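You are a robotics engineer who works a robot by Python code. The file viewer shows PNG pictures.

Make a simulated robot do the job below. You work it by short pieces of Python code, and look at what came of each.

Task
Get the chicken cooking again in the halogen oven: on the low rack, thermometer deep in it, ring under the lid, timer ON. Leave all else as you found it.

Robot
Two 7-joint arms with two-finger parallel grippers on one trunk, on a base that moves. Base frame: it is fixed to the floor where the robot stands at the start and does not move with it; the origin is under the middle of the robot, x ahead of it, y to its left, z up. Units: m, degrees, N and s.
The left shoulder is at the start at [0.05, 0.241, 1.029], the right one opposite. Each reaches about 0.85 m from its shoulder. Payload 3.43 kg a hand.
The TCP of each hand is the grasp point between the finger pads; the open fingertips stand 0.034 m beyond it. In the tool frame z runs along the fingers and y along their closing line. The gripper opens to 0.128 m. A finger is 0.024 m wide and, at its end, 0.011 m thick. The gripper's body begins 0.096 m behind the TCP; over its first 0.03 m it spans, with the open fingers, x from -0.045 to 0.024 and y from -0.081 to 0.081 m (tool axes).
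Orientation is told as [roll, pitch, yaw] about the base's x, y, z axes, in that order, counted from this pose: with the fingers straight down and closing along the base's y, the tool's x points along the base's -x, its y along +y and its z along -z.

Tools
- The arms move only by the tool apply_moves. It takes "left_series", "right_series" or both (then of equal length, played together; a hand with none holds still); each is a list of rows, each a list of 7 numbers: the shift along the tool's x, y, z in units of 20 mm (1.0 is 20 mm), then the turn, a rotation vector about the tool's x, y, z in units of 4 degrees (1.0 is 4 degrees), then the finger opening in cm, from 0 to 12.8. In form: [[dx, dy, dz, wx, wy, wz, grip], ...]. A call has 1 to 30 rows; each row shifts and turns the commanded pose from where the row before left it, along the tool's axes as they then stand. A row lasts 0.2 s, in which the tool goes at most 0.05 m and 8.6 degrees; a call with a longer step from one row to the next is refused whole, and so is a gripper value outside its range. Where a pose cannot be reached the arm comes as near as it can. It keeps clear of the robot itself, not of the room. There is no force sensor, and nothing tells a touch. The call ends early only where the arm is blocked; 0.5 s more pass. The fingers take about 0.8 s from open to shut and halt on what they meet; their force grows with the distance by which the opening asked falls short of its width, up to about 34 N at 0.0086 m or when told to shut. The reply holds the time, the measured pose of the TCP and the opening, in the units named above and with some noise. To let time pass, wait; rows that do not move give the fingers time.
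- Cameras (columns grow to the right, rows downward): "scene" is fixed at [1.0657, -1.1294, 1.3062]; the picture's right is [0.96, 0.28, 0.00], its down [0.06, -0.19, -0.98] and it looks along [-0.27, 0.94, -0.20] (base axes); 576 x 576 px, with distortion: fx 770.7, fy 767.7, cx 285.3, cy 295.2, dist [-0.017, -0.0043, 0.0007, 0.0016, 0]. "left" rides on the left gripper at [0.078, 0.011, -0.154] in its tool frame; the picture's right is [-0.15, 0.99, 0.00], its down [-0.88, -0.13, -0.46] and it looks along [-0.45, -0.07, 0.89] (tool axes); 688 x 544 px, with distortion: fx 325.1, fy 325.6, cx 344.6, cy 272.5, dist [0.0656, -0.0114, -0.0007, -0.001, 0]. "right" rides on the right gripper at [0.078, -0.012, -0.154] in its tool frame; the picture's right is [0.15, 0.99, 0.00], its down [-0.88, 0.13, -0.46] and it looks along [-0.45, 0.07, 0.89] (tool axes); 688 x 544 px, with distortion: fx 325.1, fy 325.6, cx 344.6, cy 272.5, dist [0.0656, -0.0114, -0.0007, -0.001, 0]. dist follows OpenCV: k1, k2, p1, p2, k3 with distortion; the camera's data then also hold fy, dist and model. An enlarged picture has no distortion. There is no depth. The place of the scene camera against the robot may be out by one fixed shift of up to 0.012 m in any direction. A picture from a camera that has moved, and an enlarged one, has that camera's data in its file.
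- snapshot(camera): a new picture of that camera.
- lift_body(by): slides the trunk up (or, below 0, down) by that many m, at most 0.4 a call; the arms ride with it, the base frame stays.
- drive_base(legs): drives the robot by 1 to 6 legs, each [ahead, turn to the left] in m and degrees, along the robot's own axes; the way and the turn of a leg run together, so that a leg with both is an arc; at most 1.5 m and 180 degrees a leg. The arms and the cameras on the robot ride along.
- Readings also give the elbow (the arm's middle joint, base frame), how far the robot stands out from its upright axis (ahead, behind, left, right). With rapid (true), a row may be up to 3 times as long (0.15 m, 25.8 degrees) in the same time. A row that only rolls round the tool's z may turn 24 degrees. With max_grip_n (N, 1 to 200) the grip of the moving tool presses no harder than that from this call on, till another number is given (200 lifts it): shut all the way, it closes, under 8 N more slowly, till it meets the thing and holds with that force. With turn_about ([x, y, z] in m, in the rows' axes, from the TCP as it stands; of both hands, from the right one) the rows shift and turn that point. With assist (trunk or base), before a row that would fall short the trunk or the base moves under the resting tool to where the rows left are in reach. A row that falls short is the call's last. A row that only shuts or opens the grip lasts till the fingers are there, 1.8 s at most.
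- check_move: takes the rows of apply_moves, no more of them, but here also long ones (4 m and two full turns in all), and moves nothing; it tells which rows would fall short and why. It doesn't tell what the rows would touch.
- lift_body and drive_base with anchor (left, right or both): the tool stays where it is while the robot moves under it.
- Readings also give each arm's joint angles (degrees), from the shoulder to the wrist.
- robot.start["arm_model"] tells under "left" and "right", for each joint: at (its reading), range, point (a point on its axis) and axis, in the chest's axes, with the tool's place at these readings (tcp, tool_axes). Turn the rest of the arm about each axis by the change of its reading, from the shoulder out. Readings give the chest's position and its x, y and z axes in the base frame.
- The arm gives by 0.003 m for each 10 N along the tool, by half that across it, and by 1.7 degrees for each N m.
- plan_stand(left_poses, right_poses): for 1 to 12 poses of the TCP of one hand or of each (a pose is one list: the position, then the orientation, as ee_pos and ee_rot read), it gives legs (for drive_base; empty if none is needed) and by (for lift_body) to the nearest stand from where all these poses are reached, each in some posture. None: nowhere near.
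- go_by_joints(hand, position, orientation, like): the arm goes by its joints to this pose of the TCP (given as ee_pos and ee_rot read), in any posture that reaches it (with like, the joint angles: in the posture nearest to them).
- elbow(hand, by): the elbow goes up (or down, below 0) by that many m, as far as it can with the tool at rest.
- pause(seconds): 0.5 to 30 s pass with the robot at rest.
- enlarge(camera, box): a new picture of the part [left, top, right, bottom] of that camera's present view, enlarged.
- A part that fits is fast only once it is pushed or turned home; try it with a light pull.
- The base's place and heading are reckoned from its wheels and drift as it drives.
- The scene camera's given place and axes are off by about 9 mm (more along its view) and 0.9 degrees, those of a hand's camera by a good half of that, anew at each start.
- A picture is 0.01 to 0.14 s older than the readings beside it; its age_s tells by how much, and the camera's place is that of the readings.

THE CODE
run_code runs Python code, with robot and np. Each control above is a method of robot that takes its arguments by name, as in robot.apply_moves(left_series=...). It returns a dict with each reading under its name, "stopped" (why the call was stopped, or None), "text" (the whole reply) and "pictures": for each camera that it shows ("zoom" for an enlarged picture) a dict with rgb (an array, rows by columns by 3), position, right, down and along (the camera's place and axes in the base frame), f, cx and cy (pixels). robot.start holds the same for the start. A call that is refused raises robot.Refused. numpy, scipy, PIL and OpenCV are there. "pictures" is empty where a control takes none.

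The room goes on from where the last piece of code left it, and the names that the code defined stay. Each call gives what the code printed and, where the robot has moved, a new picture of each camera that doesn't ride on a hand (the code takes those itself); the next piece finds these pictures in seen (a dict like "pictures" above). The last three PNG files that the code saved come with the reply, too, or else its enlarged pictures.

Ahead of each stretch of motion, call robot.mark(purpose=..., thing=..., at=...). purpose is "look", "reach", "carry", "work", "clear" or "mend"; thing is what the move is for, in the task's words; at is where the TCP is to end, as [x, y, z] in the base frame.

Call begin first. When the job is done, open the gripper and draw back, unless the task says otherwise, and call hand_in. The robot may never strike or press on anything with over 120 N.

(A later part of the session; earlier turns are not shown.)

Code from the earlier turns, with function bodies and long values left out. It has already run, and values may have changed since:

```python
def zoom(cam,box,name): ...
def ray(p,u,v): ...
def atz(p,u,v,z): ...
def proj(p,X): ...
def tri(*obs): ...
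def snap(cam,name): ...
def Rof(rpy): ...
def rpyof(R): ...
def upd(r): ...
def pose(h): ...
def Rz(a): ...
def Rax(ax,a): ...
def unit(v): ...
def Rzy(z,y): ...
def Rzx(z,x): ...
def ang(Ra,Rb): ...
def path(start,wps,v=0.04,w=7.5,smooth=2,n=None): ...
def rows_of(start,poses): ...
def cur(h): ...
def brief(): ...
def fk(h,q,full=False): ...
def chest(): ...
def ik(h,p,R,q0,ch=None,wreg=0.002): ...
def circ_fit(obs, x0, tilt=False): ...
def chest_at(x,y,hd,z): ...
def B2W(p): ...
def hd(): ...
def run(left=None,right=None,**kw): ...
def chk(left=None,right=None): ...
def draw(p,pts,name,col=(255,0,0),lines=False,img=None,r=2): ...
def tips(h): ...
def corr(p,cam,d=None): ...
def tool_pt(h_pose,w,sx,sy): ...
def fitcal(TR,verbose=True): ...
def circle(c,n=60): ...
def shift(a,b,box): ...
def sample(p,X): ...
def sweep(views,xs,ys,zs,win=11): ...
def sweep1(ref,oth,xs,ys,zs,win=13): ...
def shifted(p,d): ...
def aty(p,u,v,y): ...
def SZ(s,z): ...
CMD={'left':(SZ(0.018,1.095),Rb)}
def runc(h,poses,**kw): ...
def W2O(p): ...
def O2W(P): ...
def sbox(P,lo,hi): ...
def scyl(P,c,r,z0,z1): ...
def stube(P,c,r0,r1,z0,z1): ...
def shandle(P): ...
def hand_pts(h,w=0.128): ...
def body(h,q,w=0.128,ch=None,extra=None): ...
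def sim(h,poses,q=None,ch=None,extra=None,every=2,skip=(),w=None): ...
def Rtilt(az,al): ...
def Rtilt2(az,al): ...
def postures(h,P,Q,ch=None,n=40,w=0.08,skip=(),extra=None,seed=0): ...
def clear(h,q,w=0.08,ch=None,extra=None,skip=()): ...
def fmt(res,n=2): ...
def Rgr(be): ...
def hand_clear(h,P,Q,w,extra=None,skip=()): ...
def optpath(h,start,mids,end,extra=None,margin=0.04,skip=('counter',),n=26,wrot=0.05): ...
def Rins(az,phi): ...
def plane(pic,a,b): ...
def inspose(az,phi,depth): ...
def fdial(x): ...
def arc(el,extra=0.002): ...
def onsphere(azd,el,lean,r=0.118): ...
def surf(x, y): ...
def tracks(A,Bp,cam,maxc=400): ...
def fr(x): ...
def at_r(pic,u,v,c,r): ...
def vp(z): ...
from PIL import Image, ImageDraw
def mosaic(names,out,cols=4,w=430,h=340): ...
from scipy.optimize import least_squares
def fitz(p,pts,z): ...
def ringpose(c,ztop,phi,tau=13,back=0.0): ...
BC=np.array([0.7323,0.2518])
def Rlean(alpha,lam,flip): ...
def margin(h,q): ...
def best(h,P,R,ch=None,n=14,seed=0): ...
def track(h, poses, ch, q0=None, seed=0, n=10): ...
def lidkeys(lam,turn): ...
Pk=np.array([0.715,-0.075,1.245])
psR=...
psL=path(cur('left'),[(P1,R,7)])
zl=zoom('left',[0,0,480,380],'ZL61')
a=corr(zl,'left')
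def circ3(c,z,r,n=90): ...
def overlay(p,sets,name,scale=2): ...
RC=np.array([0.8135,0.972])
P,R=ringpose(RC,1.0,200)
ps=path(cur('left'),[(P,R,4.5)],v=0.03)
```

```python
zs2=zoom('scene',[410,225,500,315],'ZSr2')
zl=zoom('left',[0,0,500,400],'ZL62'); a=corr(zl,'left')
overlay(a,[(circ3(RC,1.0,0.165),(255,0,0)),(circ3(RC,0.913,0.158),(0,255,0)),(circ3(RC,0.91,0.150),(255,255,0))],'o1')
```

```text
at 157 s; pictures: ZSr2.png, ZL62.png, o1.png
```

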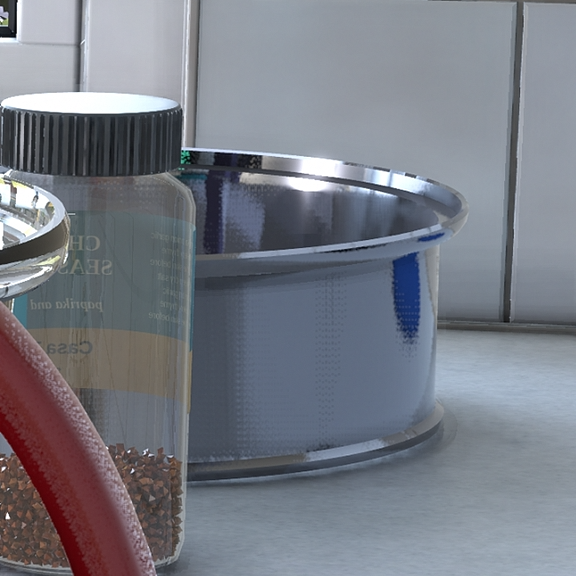

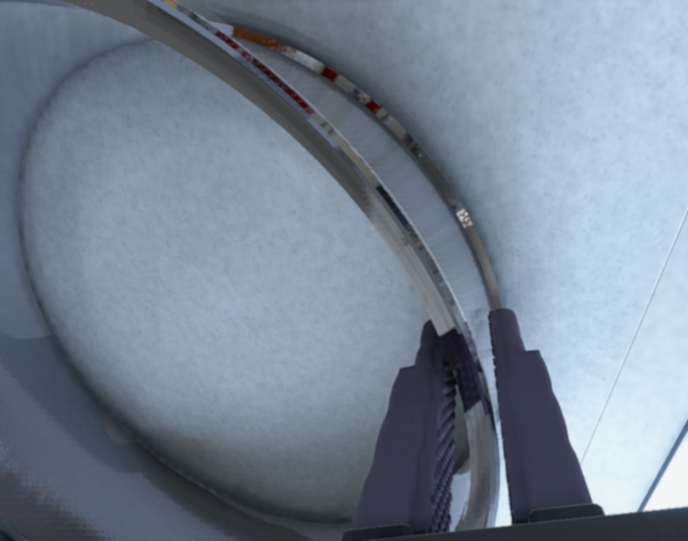

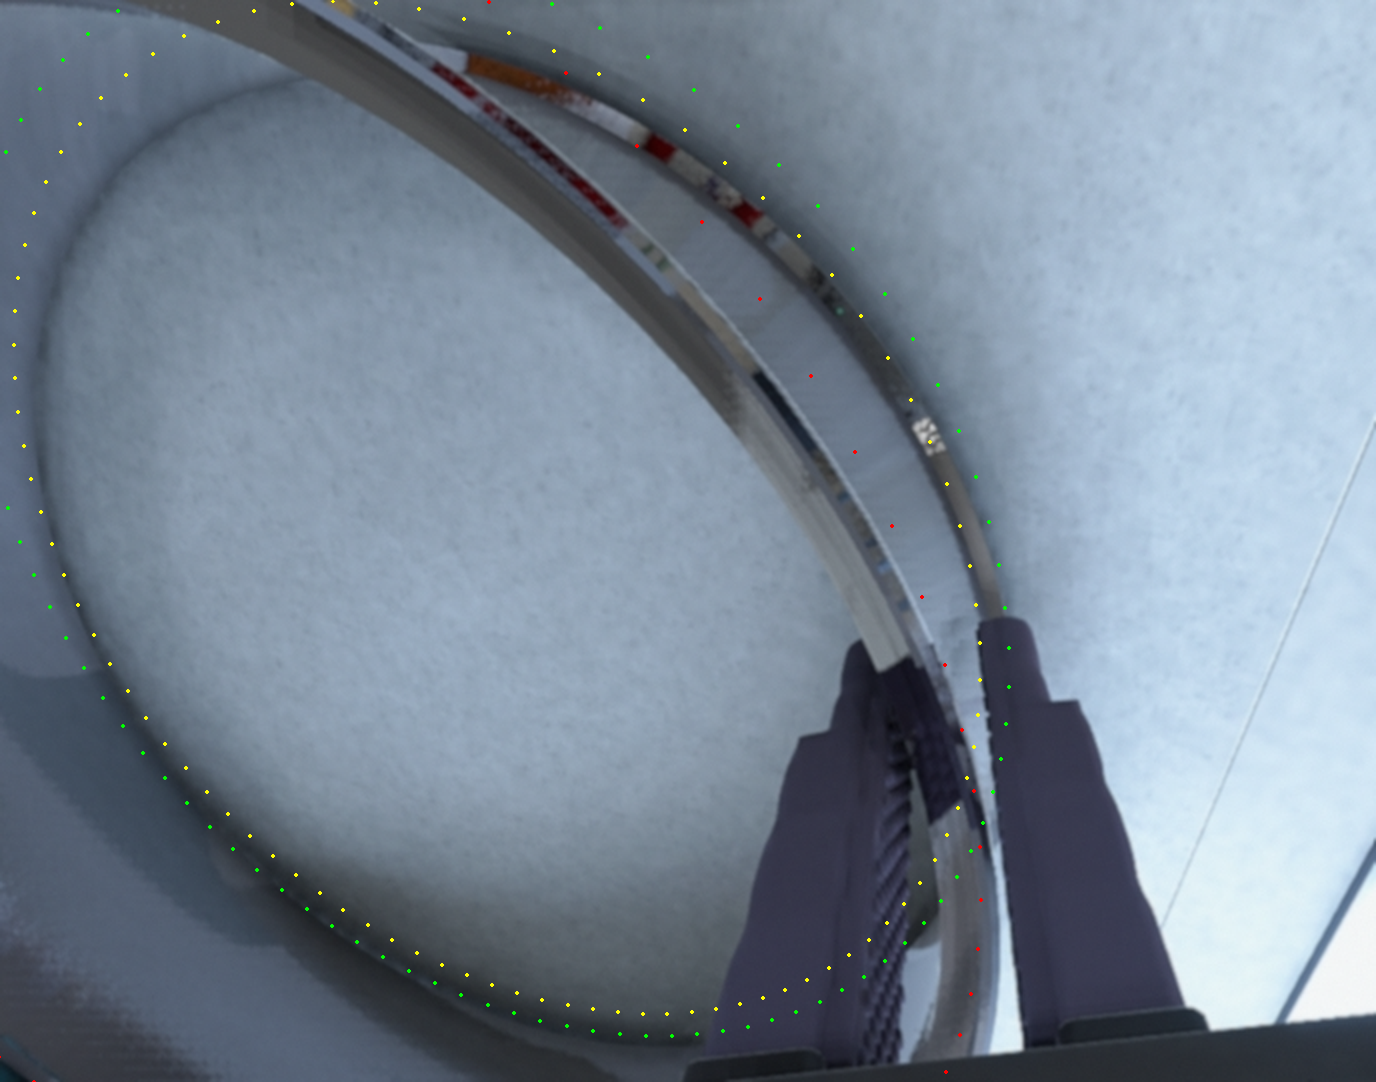

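```python
P2,R2=ringpose(BC,1.225,165)
robot.mark(purpose='carry',thing='ring',at=[float(x) for x in ringpose(BC,1.185,165)[0]])
Pa=P+[-0.004,-0.008,0.04]; Pb=P+[-0.012,-0.045,0.17]
ps=path((P,R,0),[(Pa,R,0),(Pb,Rz(-4)@R,0)],v=0.03)
runc('left',ps)
zl=zoom('left',[0,0,500,400],'ZL63'); zs=zoom('scene',[340,150,500,310],'ZS63')
```

```text
left [0.6553 0.875  1.1481] [-12.4, -0.1, 106.2] w 0.016 dev [-0.5476  1.0131  0.1   ] 0.6
at 159 s; pictures: scene, ZL63.png, ZS63.png
```

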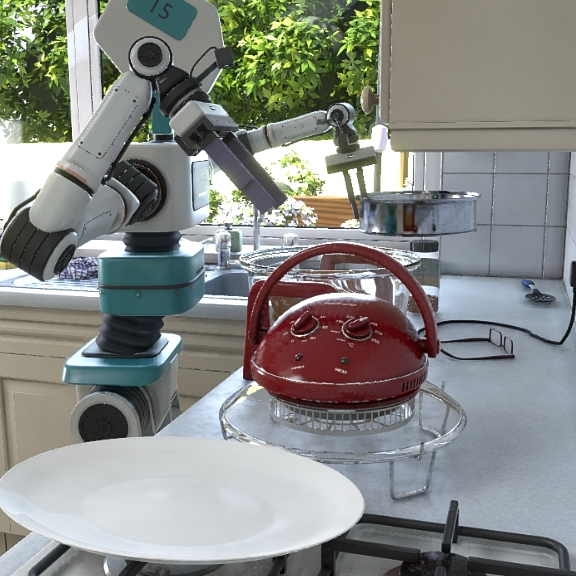

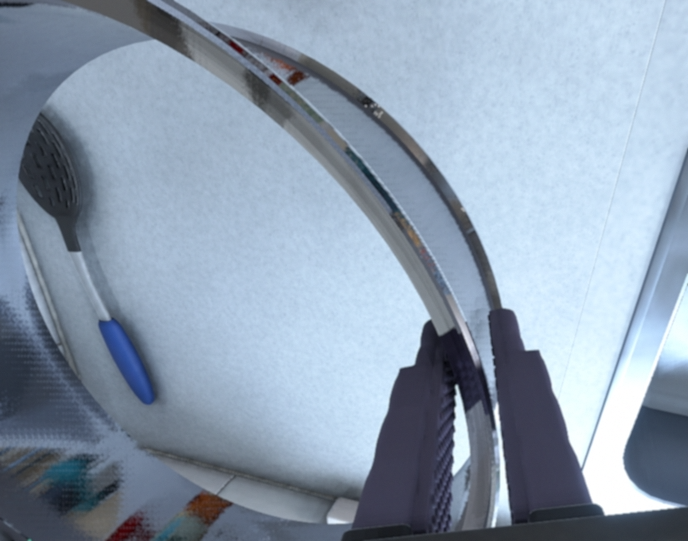

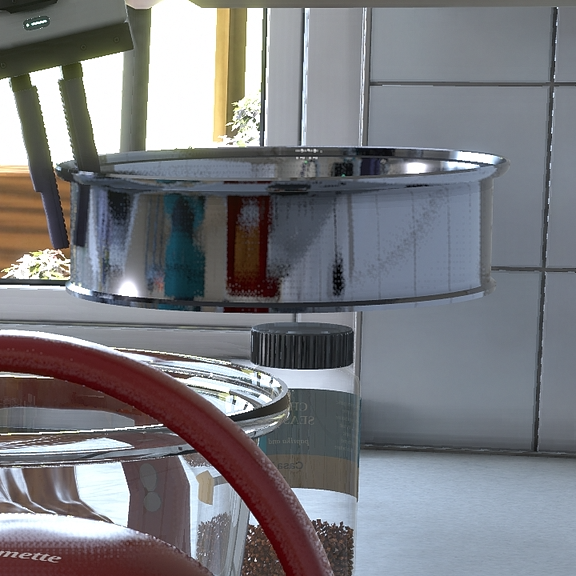

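```python
a=corr(zl,'left')
def fit_rings(obs,x0,prior=None):
    # obs: (pic, radius, height over the foot, pts); x: centre of the foot, tilt about x and y (deg)
    def res(x):
        Rr=Rof_t(x[3],x[4]); n=Rr[:,2]; out=[]
        for p,r,hh,pts in obs:
            c=x[:3]+hh*n; o=np.array(p['position'])
            t=np.linspace(0,2*np.pi,720,endpoint=False)
            C=c+r*(np.outer(np.cos(t),Rr[:,0])+np.outer(np.sin(t),Rr[:,1]))
            for u,v in pts:
                rr=ray(p,u,v); d=np.array(rr[1] if isinstance(rr,tuple) else rr); d=d/np.linalg.norm(d)
                W=C-o; dist=np.linalg.norm(W-np.outer(W@d,d),axis=1); i=dist.argmin()
                T=C[(i+1)%720]-C[i-1]; m=np.cross(T,d); m/=np.linalg.norm(m)
                out.append(1000*W[i]@m)
        return np.array(out)
    r=least_squares(res,x0,x_scale=[0.001,0.001,0.001,0.3,0.3],diff_step=None,loss='soft_l1')
    return r.x,r.fun
from scipy.spatial.transform import Rotation as Rot
def Rof_t(ax,ay): return Rot.from_rotvec(np.radians([ax,ay,0])).as_matrix()
inn=[(150,41),(110,47),(75,68),(50,98),(18,200),(22,255),(38,315),(62,368),(95,412),(135,447),(190,482),(250,507),(300,518),(340,523)]
outb=[(230,27),(270,38),(320,63),(370,98),(420,148),(460,205),(485,260),(500,305)]
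tp=[(175,0),(250,52),(300,93),(350,143),(400,205),(440,275),(465,335)]
x,f=fit_rings([(a,0.150,0,inn),(a,0.158,0.003,outb),(a,0.165,0.09,tp)],np.array([0.80,0.925,1.08,0,0.]))
print(x.round(4),f.round(1))
def ringsets(x):
    Rr=Rof_t(x[3],x[4]); S=[]
    for r,hh,col in ((0.150,0,(255,255,0)),(0.158,0.003,(0,255,0)),(0.165,0.09,(255,0,0))):
        S.append((circ3((0,0),hh,r)@Rr.T+x[:3],col))
    return S
overlay(a,ringsets(x),'o1'); overlay(corr(zs,'scene'),ringsets(x),'o2')
```

```text
[ 0.8044  0.932   1.0811  0.9305 -1.5201] [ 0.3  1.6  0.9 -0.7 -2.1 -1.7 -0.2  2.4  3.1  1.5 -0.4 -1.6 -1.7  1.1
 -0.8 -0.1 -0.2  0.1  0.1  0.1 -0.2  0.9 -0.3 -0.3  0.1  0.4  0.6 -0.3
 -1.1]
at 159 s; pictures: o1.png, o2.png
```

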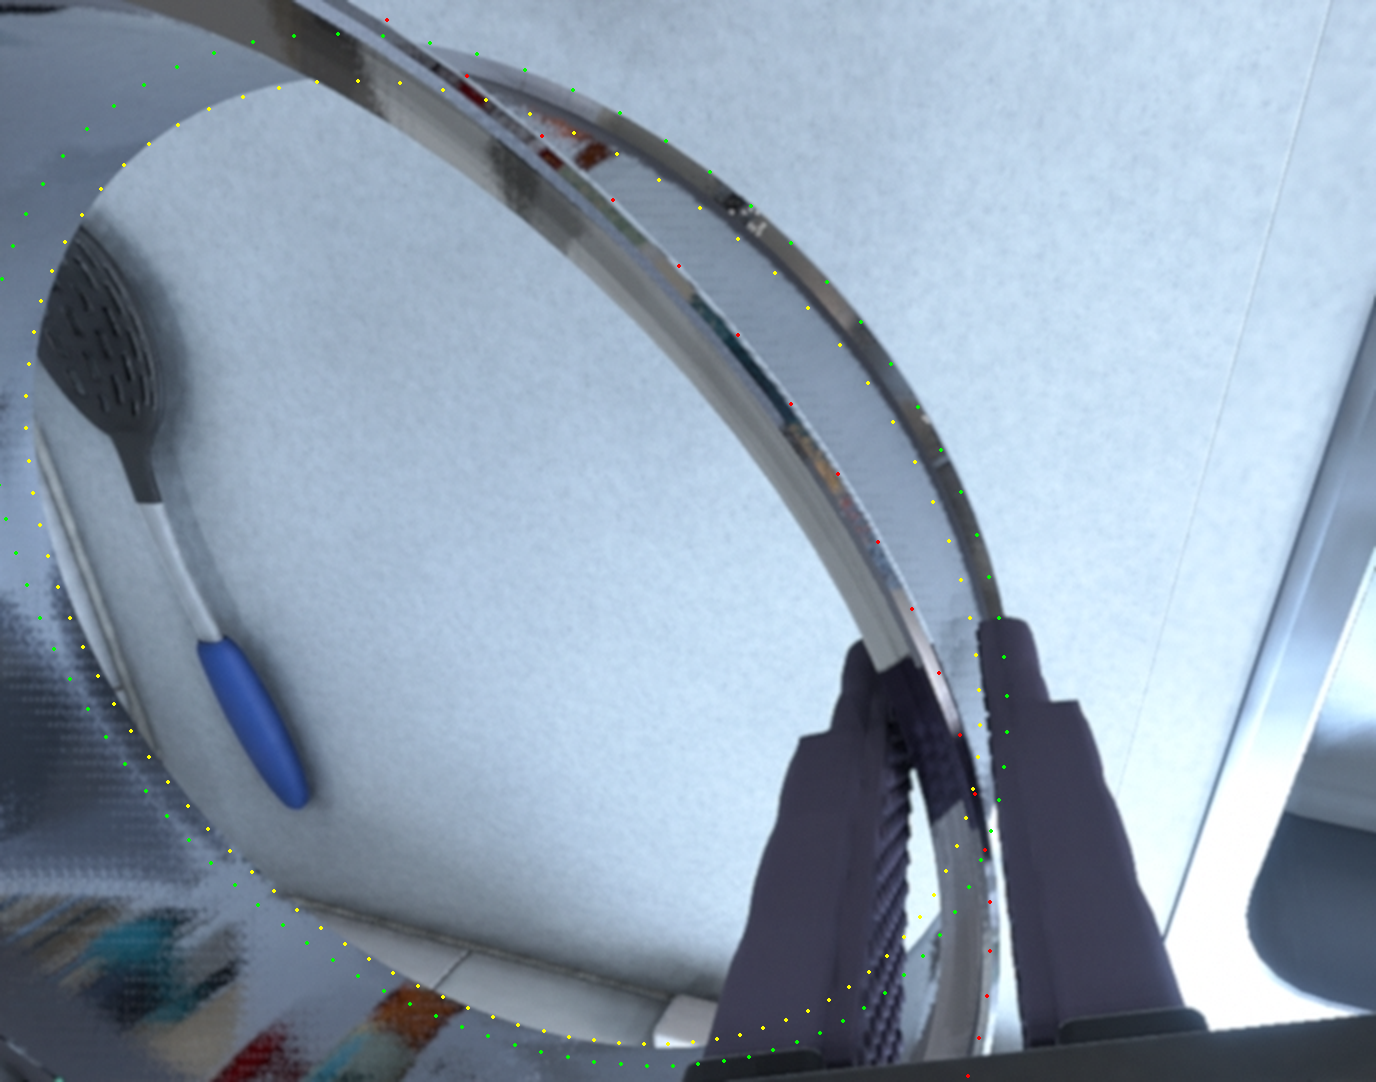

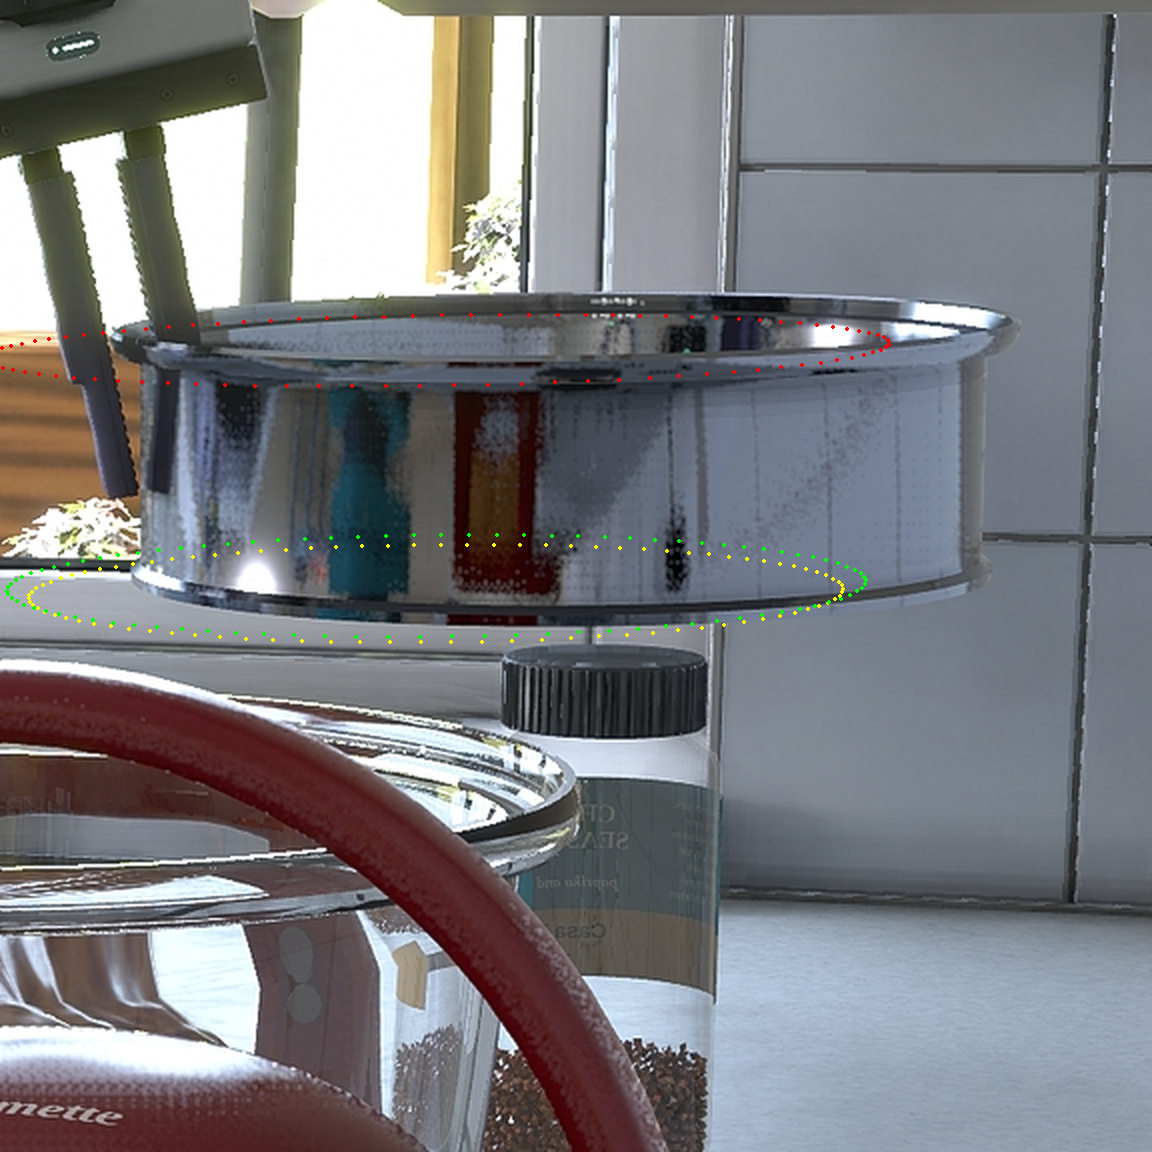

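```python
Pm,Rm=pose('left')[:2]
Rring=Rof_t(x[3],x[4]); cring=x[:3].copy()
# ring frame against the commanded tool pose (so the arm's give under the load is allowed for)
Pc,Rc=CMD['left'][:2]
relR=Rring.T@Rc; relP=Rring.T@(Pc-cring)
def ringhand(c,yaw):
    Q=Rz(yaw); return np.array(c)+Q@relP, Q@relR
wps=[(*ringhand((0.795,0.885,1.135),-2),0),(*ringhand((0.745,0.42,1.138),-24),0),(*ringhand((0.7323,0.2518,1.120),-31),0)]
ps=path((Pc,Rc,0),wps,v=0.04)
print(len(ps)); sim('left',ps,every=4); chk(left=ps)
```

```text
17
0 [0.653 0.863 1.164] [ 130   68 -111   90  -80   95  -68] e0.000 el [0.32 0.87 1.3 ] door/hand 0.121 pelmet/hand 0.132
4 [0.631 0.729 1.208] [ 136   61 -106  105  -69   99  -52] e0.000 el [0.33 0.85 1.34] knob2/hand 0.113 door/hand 0.138
8 [0.609 0.572 1.209] [ 137   46 -100  116  -59   91  -35] e0.000 el [0.38 0.81 1.39] grips/finger 0.141 knob2/hand 0.149
12 [0.587 0.416 1.207] [139  22 -94 113 -53  81 -23] e0.000 el [0.45 0.71 1.44] bowl/finger 0.077 grips/finger 0.105
16 [0.577 0.279 1.192] [139  -2 -90 100 -52  77 -19] e0.000 el [0.49 0.59 1.46] bowl/finger 0.049 grips/finger 0.156
17 rows: every row is in reach
at 159 s; pictures: scene
```

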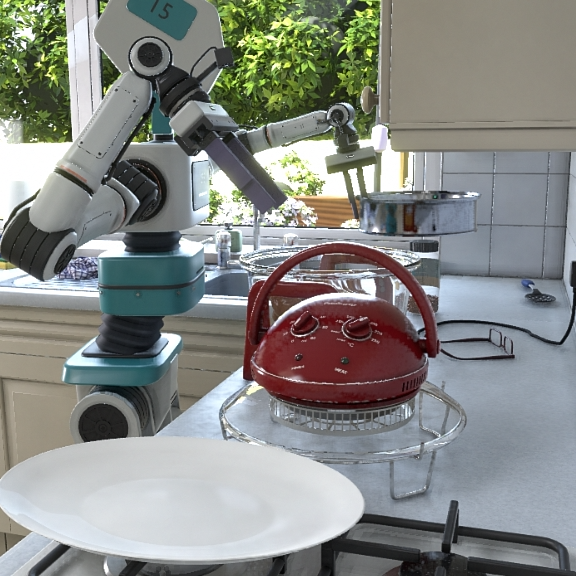

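```python
runc('left',ps)
zl=zoom('left',[0,0,560,443],'ZL64'); zr=zoom('right',[0,0,330,380],'ZR64'); zs=zoom('scene',[230,150,430,350],'ZS64')
```

```text
left [0.5785 0.2806 1.1908] [-11.1, 0.5, 75.1] w 0.016 dev [ 1.1947  1.9894 -0.9331] 0.2
at 164 s; pictures: scene, ZL64.png, ZR64.png, ZS64.png
```

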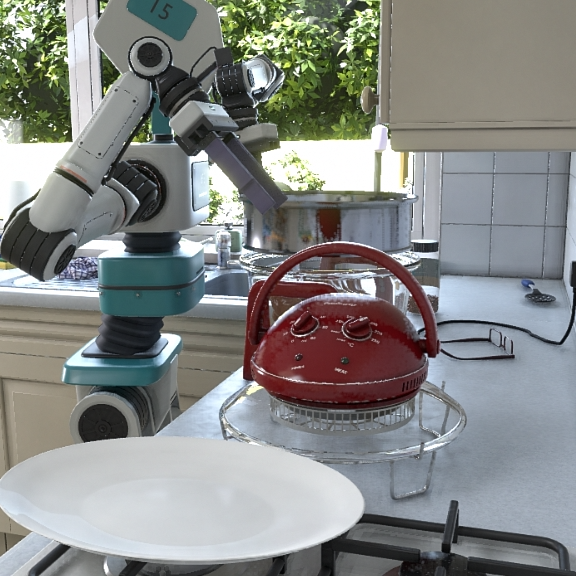

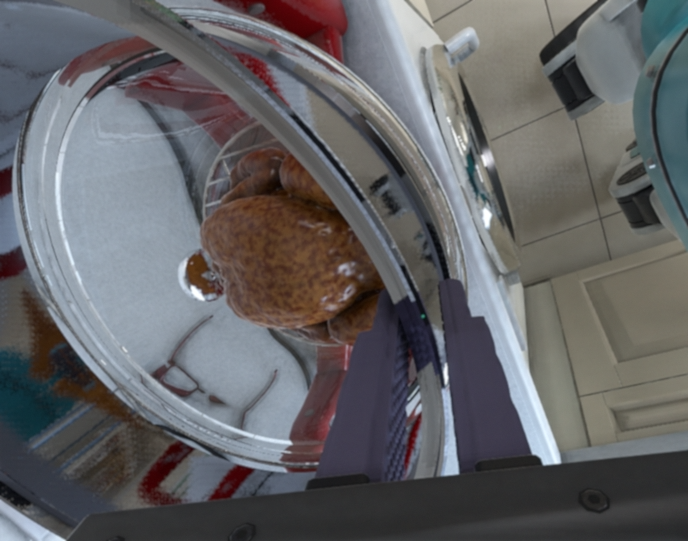

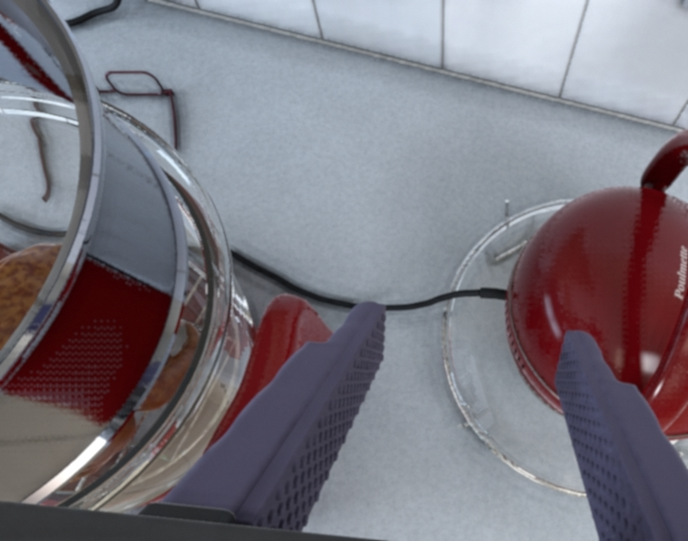

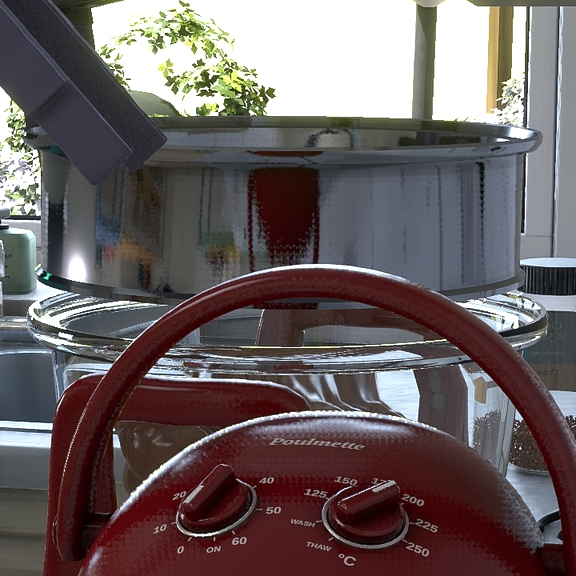

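```python
a=corr(zl,'left'); b=corr(zr,'right'); s_=corr(zs,'scene')
xr=np.array([0.7335,0.2538,1.119,0,0.])
bs=[(circ3(BC,1.097,0.167,120),(0,255,255))]
overlay(a,ringsets(xr)+bs,'o1'); overlay(b,ringsets(xr)+bs,'o2'); overlay(s_,ringsets(xr)+bs,'o3')
```

```text
at 164 s; pictures: o1.png, o2.png, o3.png
```

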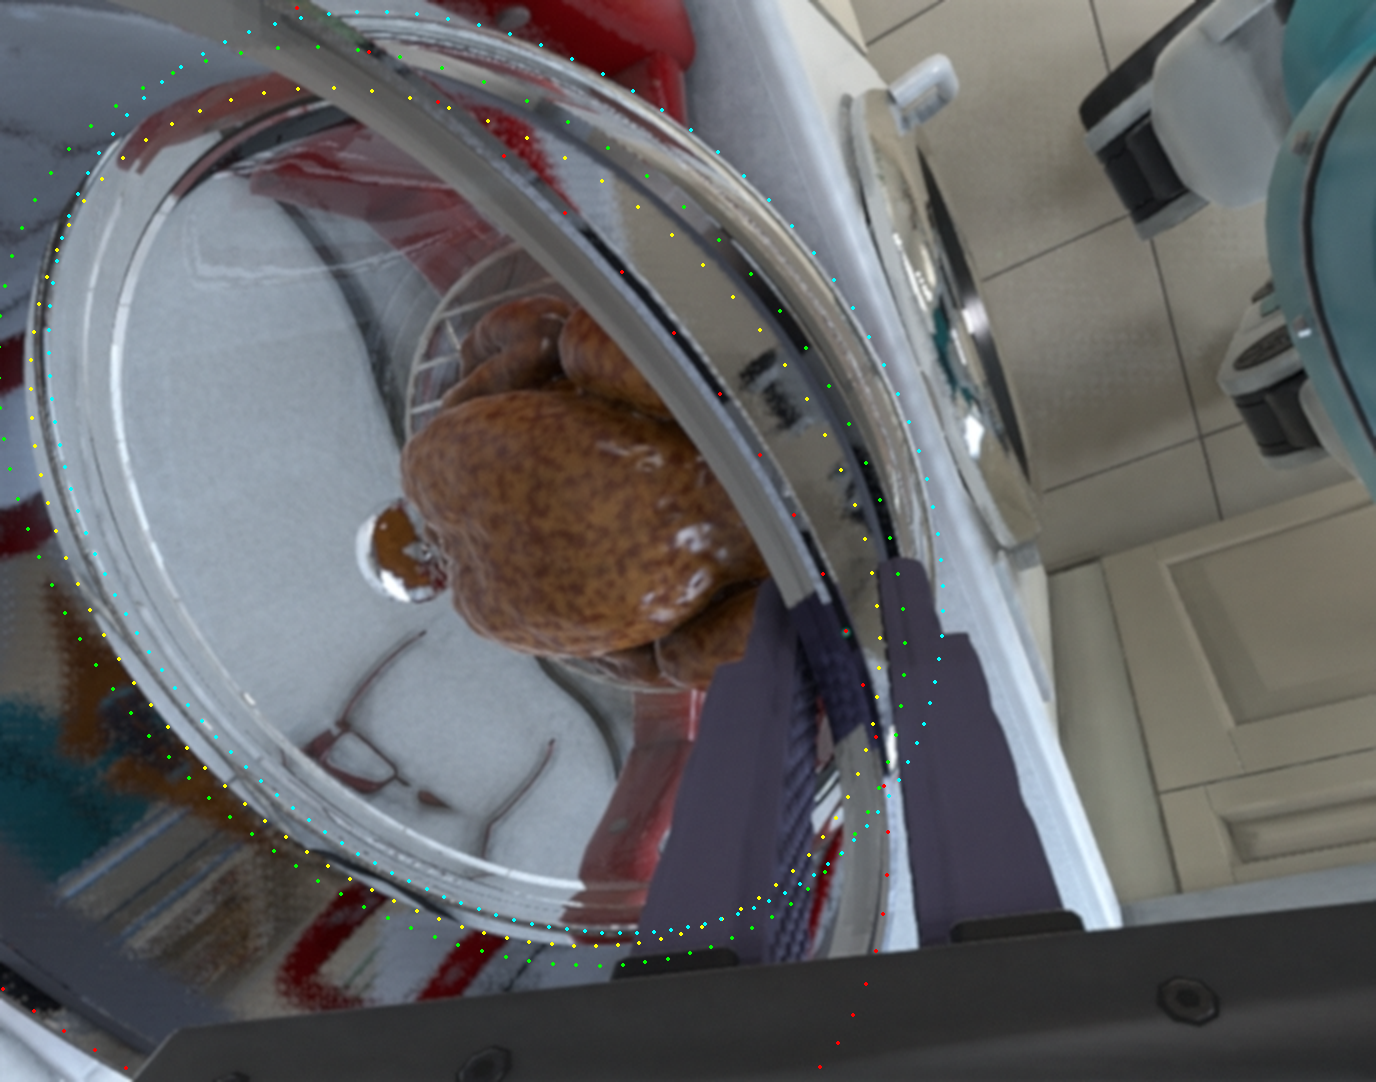

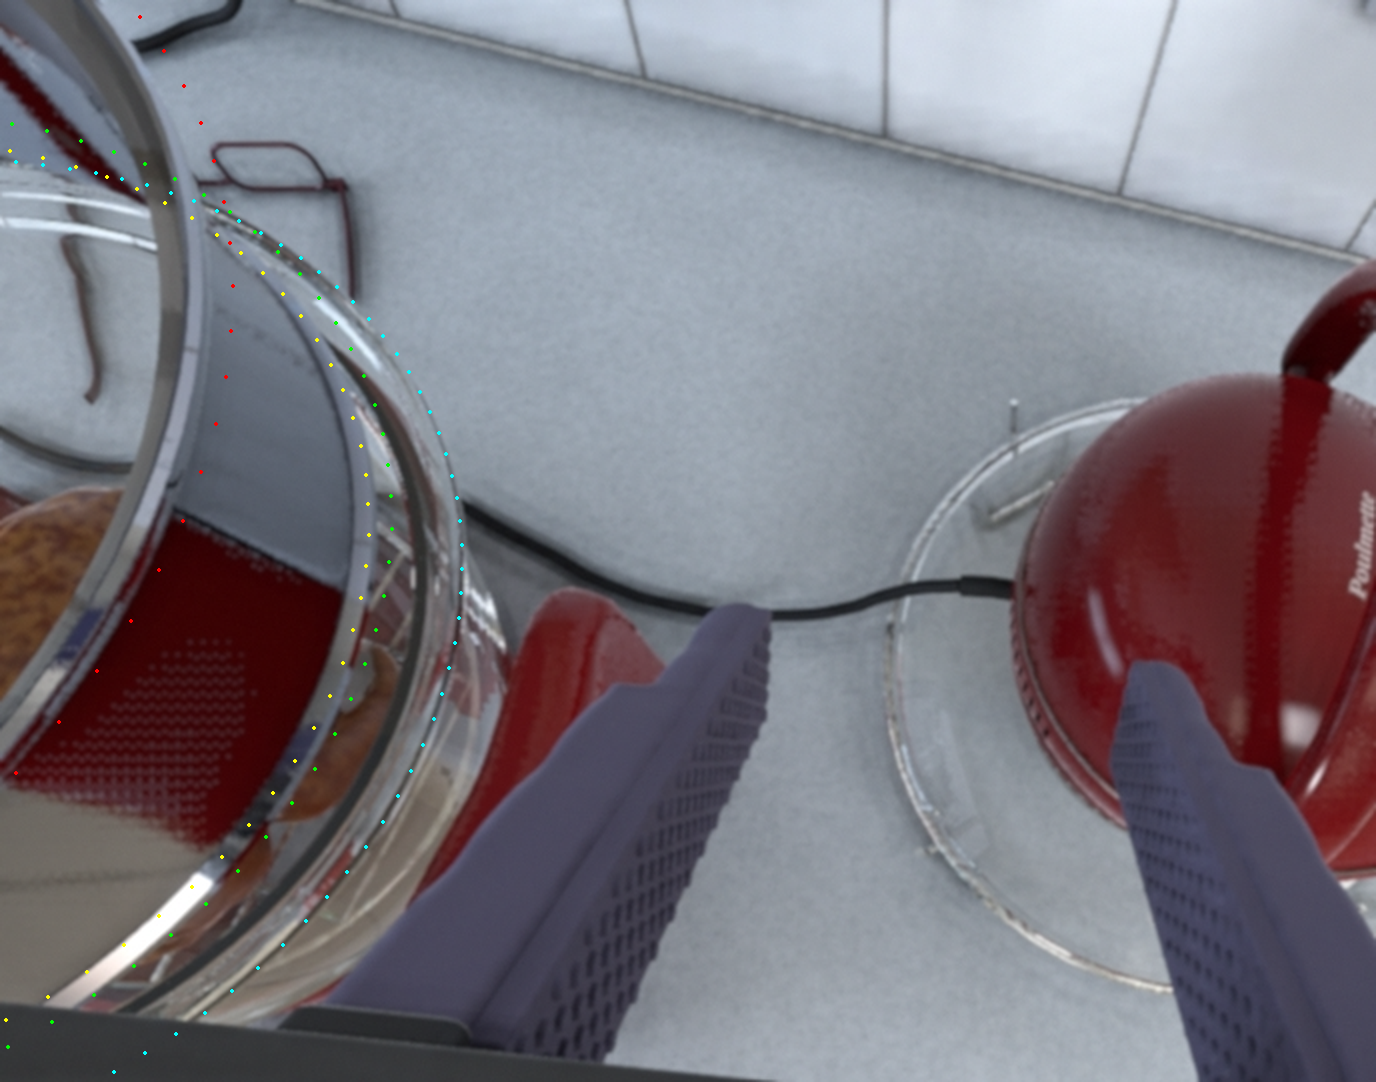

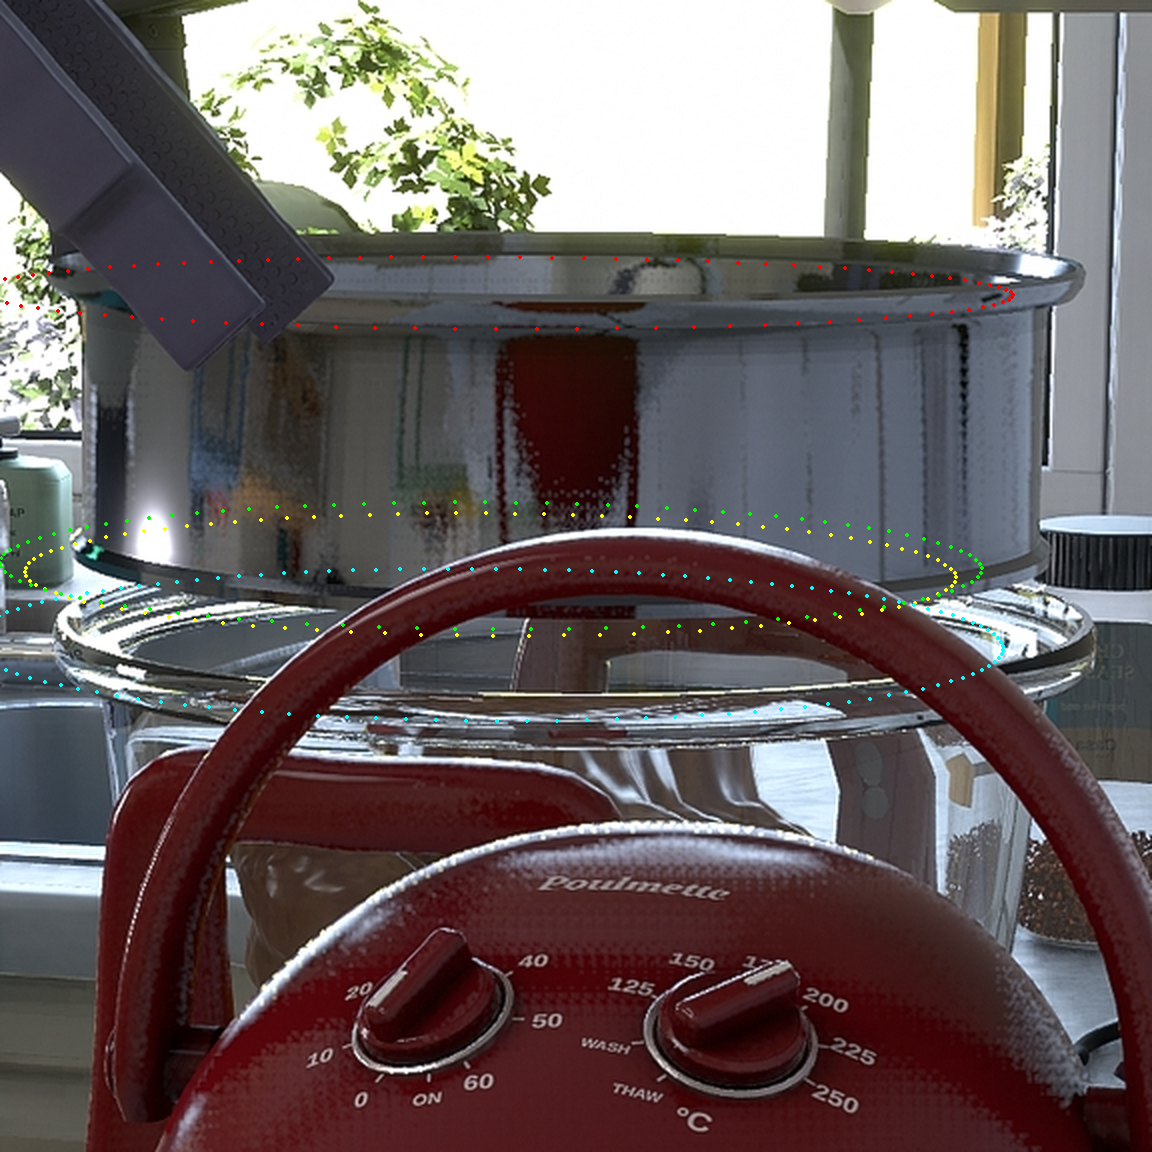

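```python
cc=np.array([0.7323+0.0035,0.2518-0.0045])
ps=[(*ringhand((cc[0],cc[1],1.112),-31),0),(*ringhand((cc[0],cc[1],1.101),-31),0)]
runc('left',ps)
zl=zoom('left',[0,0,560,443],'ZL65'); zr=zoom('right',[0,20,260,360],'ZR65'); zs=zoom('scene',[230,150,430,350],'ZS65')
```

```text
left [0.5826 0.2771 1.1744] [-11.2, 0.4, 75.1] w 0.016 dev [1.7947 2.9894 1.6669] 0.1
at 165 s; pictures: scene, ZL65.png, ZR65.png, ZS65.png
```

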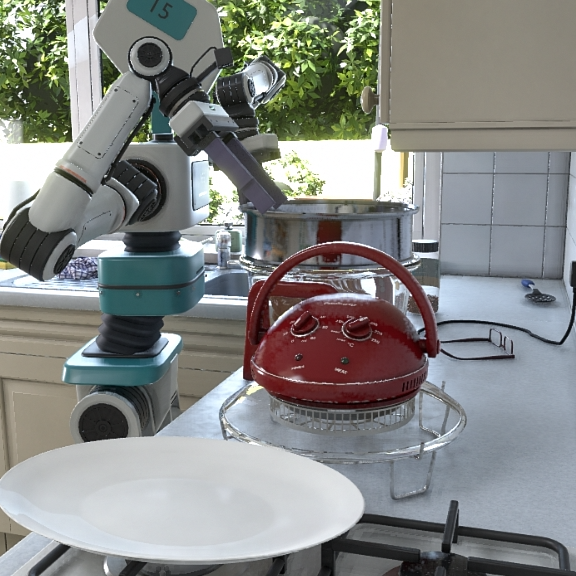

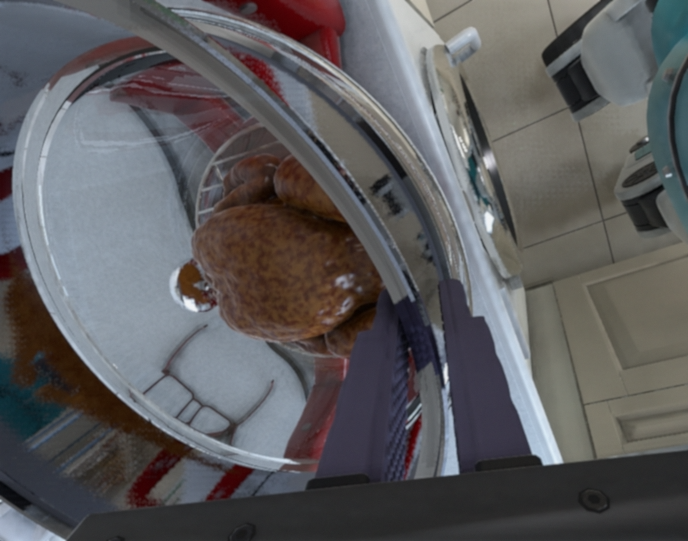

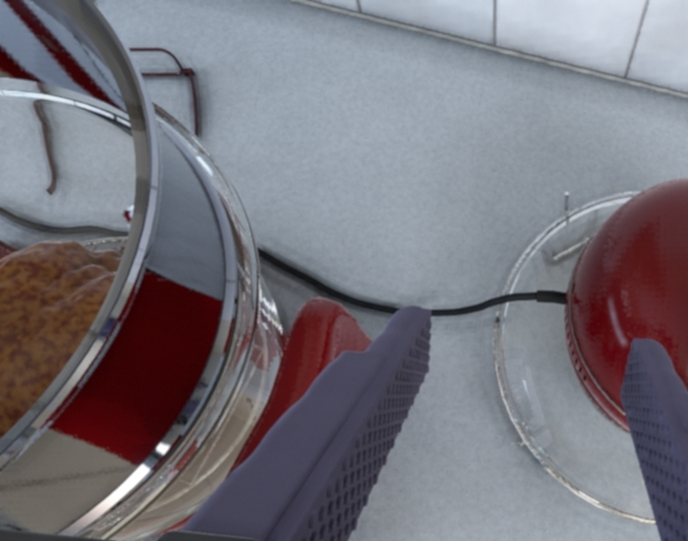

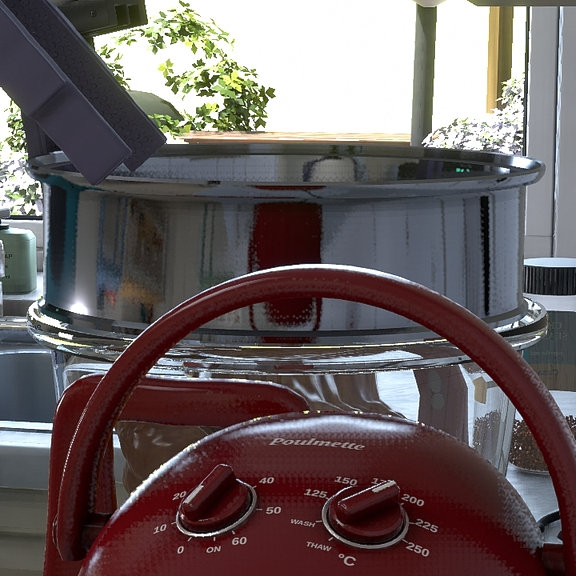

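```python
cc=cc+[0.0015,-0.001]
ps=[(*ringhand((cc[0],cc[1],z),-31),0) for z in (1.096,1.091,1.087)]
runc('left',ps)
zr=zoom('right',[0,20,260,360],'ZR66'); zs=zoom('scene',[230,150,430,350],'ZS66')
```

```text
left [0.5832 0.275  1.1605] [-11.3, 0.2, 75.3] w 0.016 dev [0.8947 1.8894 1.7669] 0.4
at 166 s; pictures: scene, ZR66.png, ZS66.png
```

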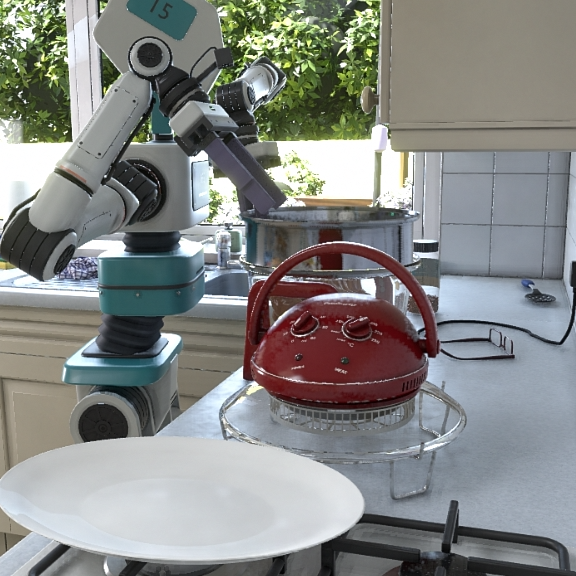

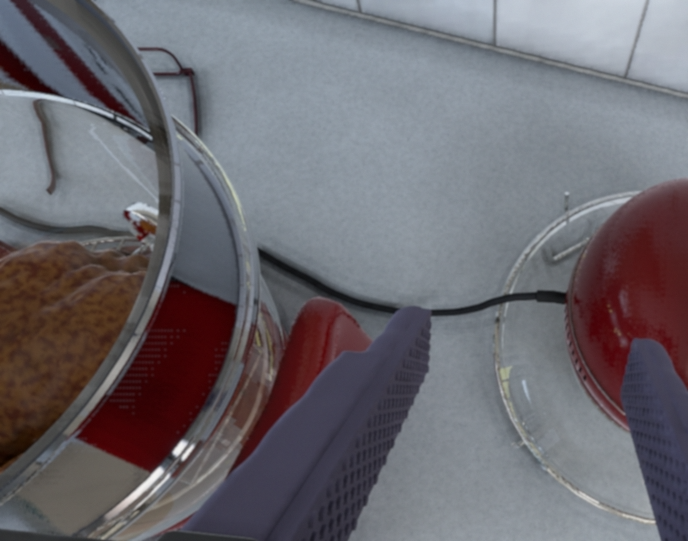

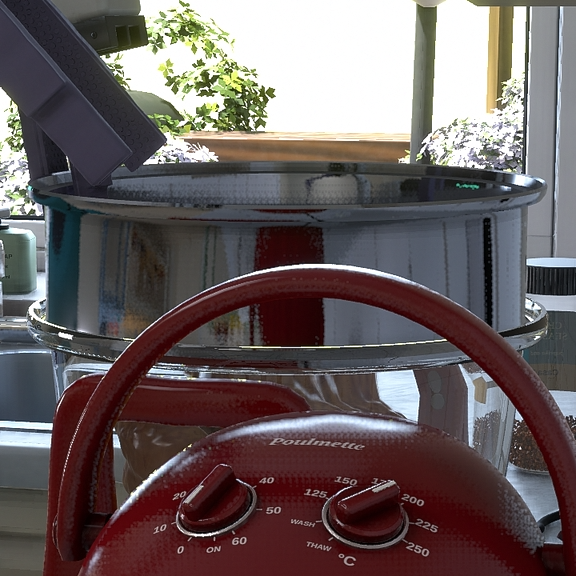

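```python
runc('left',[(*ringhand((cc[0],cc[1],1.084),-31),0)])
zs=zoom('scene',[230,150,430,350],'ZS67')
```

```text
left [0.583  0.275  1.1601] [-11.4, 0.1, 75.1] w 0.016 dev [0.6947 1.8894 4.3669] 0.4
at 166 s; pictures: scene, ZS67.png
```

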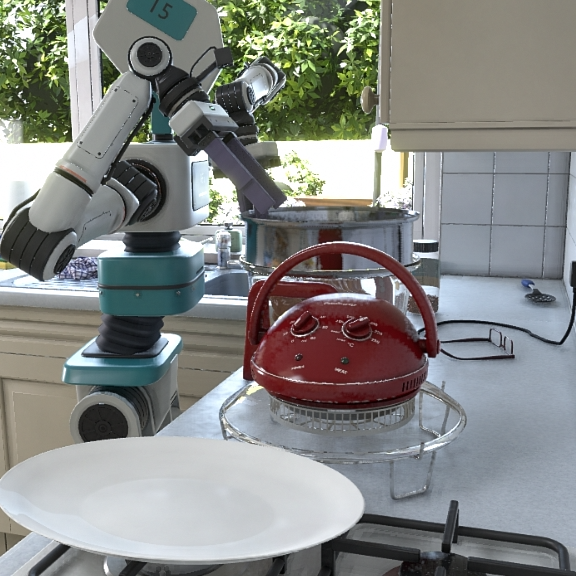

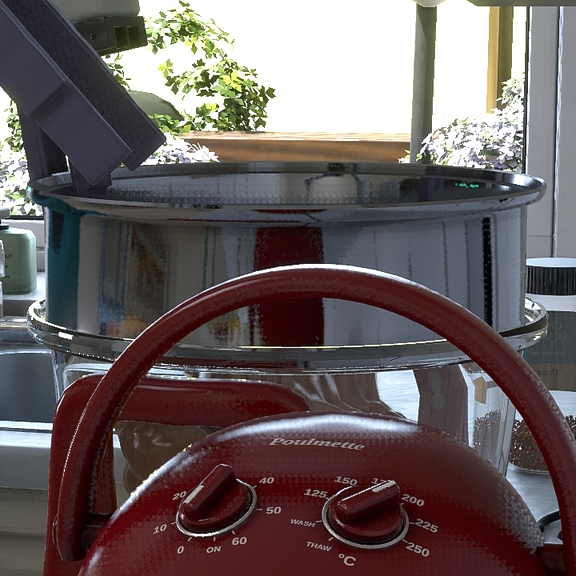

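```python
zrl=zoom('right',[290,80,570,360],'ZRlid'); zsl=zoom('scene',[210,225,470,485],'ZSlid'); zsc=zoom('scene',[340,60,480,200],'ZScup')
```

```text
at 166 s; pictures: ZRlid.png, ZSlid.png, ZScup.png
```

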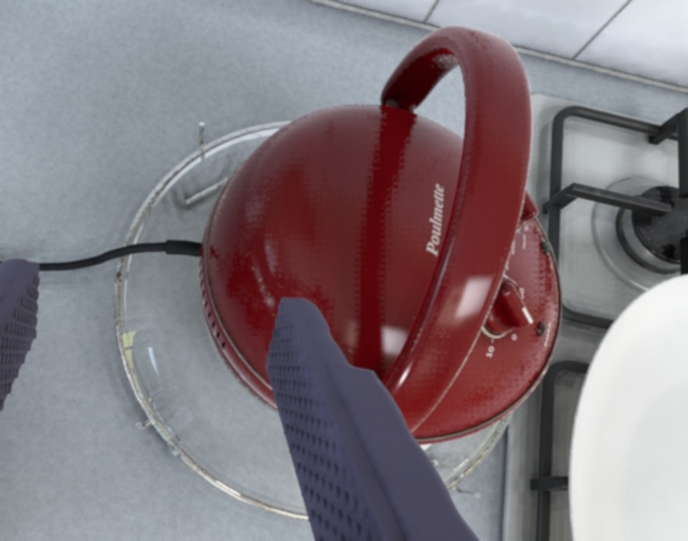

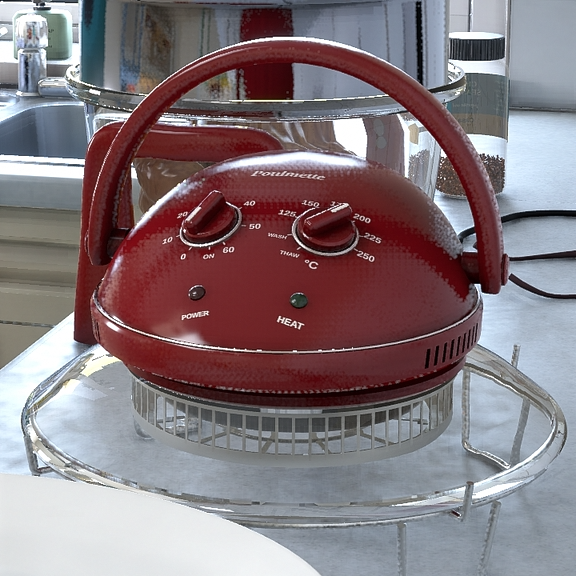

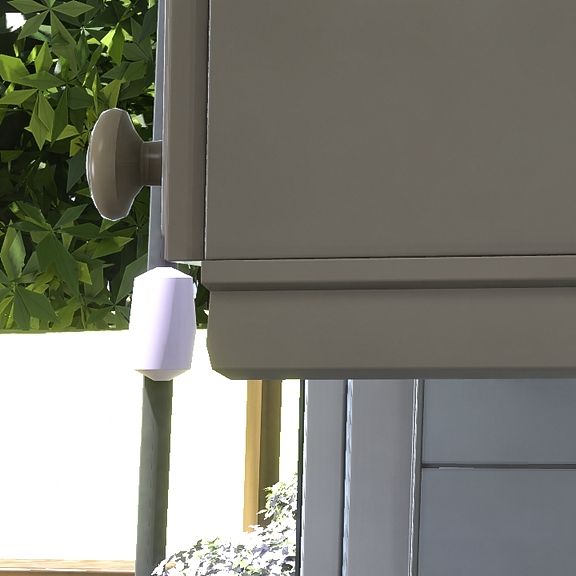

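```python
b=corr(zrl,'right'); sl=corr(zsl,'scene'); sc_=corr(zsc,'scene'); s7=corr(zs,'scene')
def mv(p,t):
    Q=Rot.from_rotvec(np.radians([t[4],t[5],t[3]])).as_matrix(); c0=np.array([0.75,0.1,1.1]); q=dict(p)
    q['position']=Q@(np.array(p['position'])-c0)+c0+np.array(t[:3])
    for k in ('right','down','along'): q[k]=Q@np.array(p[k])
    return q
pairs={'power':((540,329),(197,293)),'heat':((545,247),(298,300)),'P':((434,250),(255,173)),'e':((439,186),(323,177)),'0':((514,336),(183,256)),'10':((490,351),(167,241))}
Pr,Rr_=pose('right')[:2]; wr=0.0703
print(tips('right'))
# finger corners of the right hand in the scene enlargement
tipA=Pr+Rr_@np.array([0.012,wr/2,0.034]); tipB=Pr+Rr_@np.array([-0.012,wr/2,0.034]); tipC=Pr+Rr_@np.array([0.012,-wr/2,0.034]); tipD=Pr+Rr_@np.array([-0.012,-wr/2,0.034])
for T in (tipA,tipB,tipC,tipD): print(T.round(4),np.ravel(proj(s7,T)).round())
zf=zoom('scene',[235,160,305,230],'ZSf')
sf=corr(zf,'scene')
for T in (tipA,tipB,tipC,tipD): print(np.ravel(proj(sf,T)).round())
```

```text
[array([ 0.7246, -0.04  ,  1.2109]), array([ 0.7236, -0.0291,  1.2109]), array([ 0.7308, -0.1101,  1.2108]), array([ 0.7318, -0.121 ,  1.2108]), array([ 0.7424, -0.0385,  1.2268]), array([ 0.7415, -0.0275,  1.2269]), array([ 0.7487, -0.1085,  1.2268]), array([ 0.7496, -0.1195,  1.2267])]
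[ 0.7487 -0.1085  1.2268] [100. 157.]
[ 0.7308 -0.1101  1.2108] [ 64. 190.]
[ 0.7424 -0.0385  1.2268] [129. 147.]
[ 0.7246 -0.04    1.2109] [ 95. 178.]
[243. 367.]
[140. 459.]
[325. 337.]
[228. 425.]
at 166 s; pictures: ZSf.png
```

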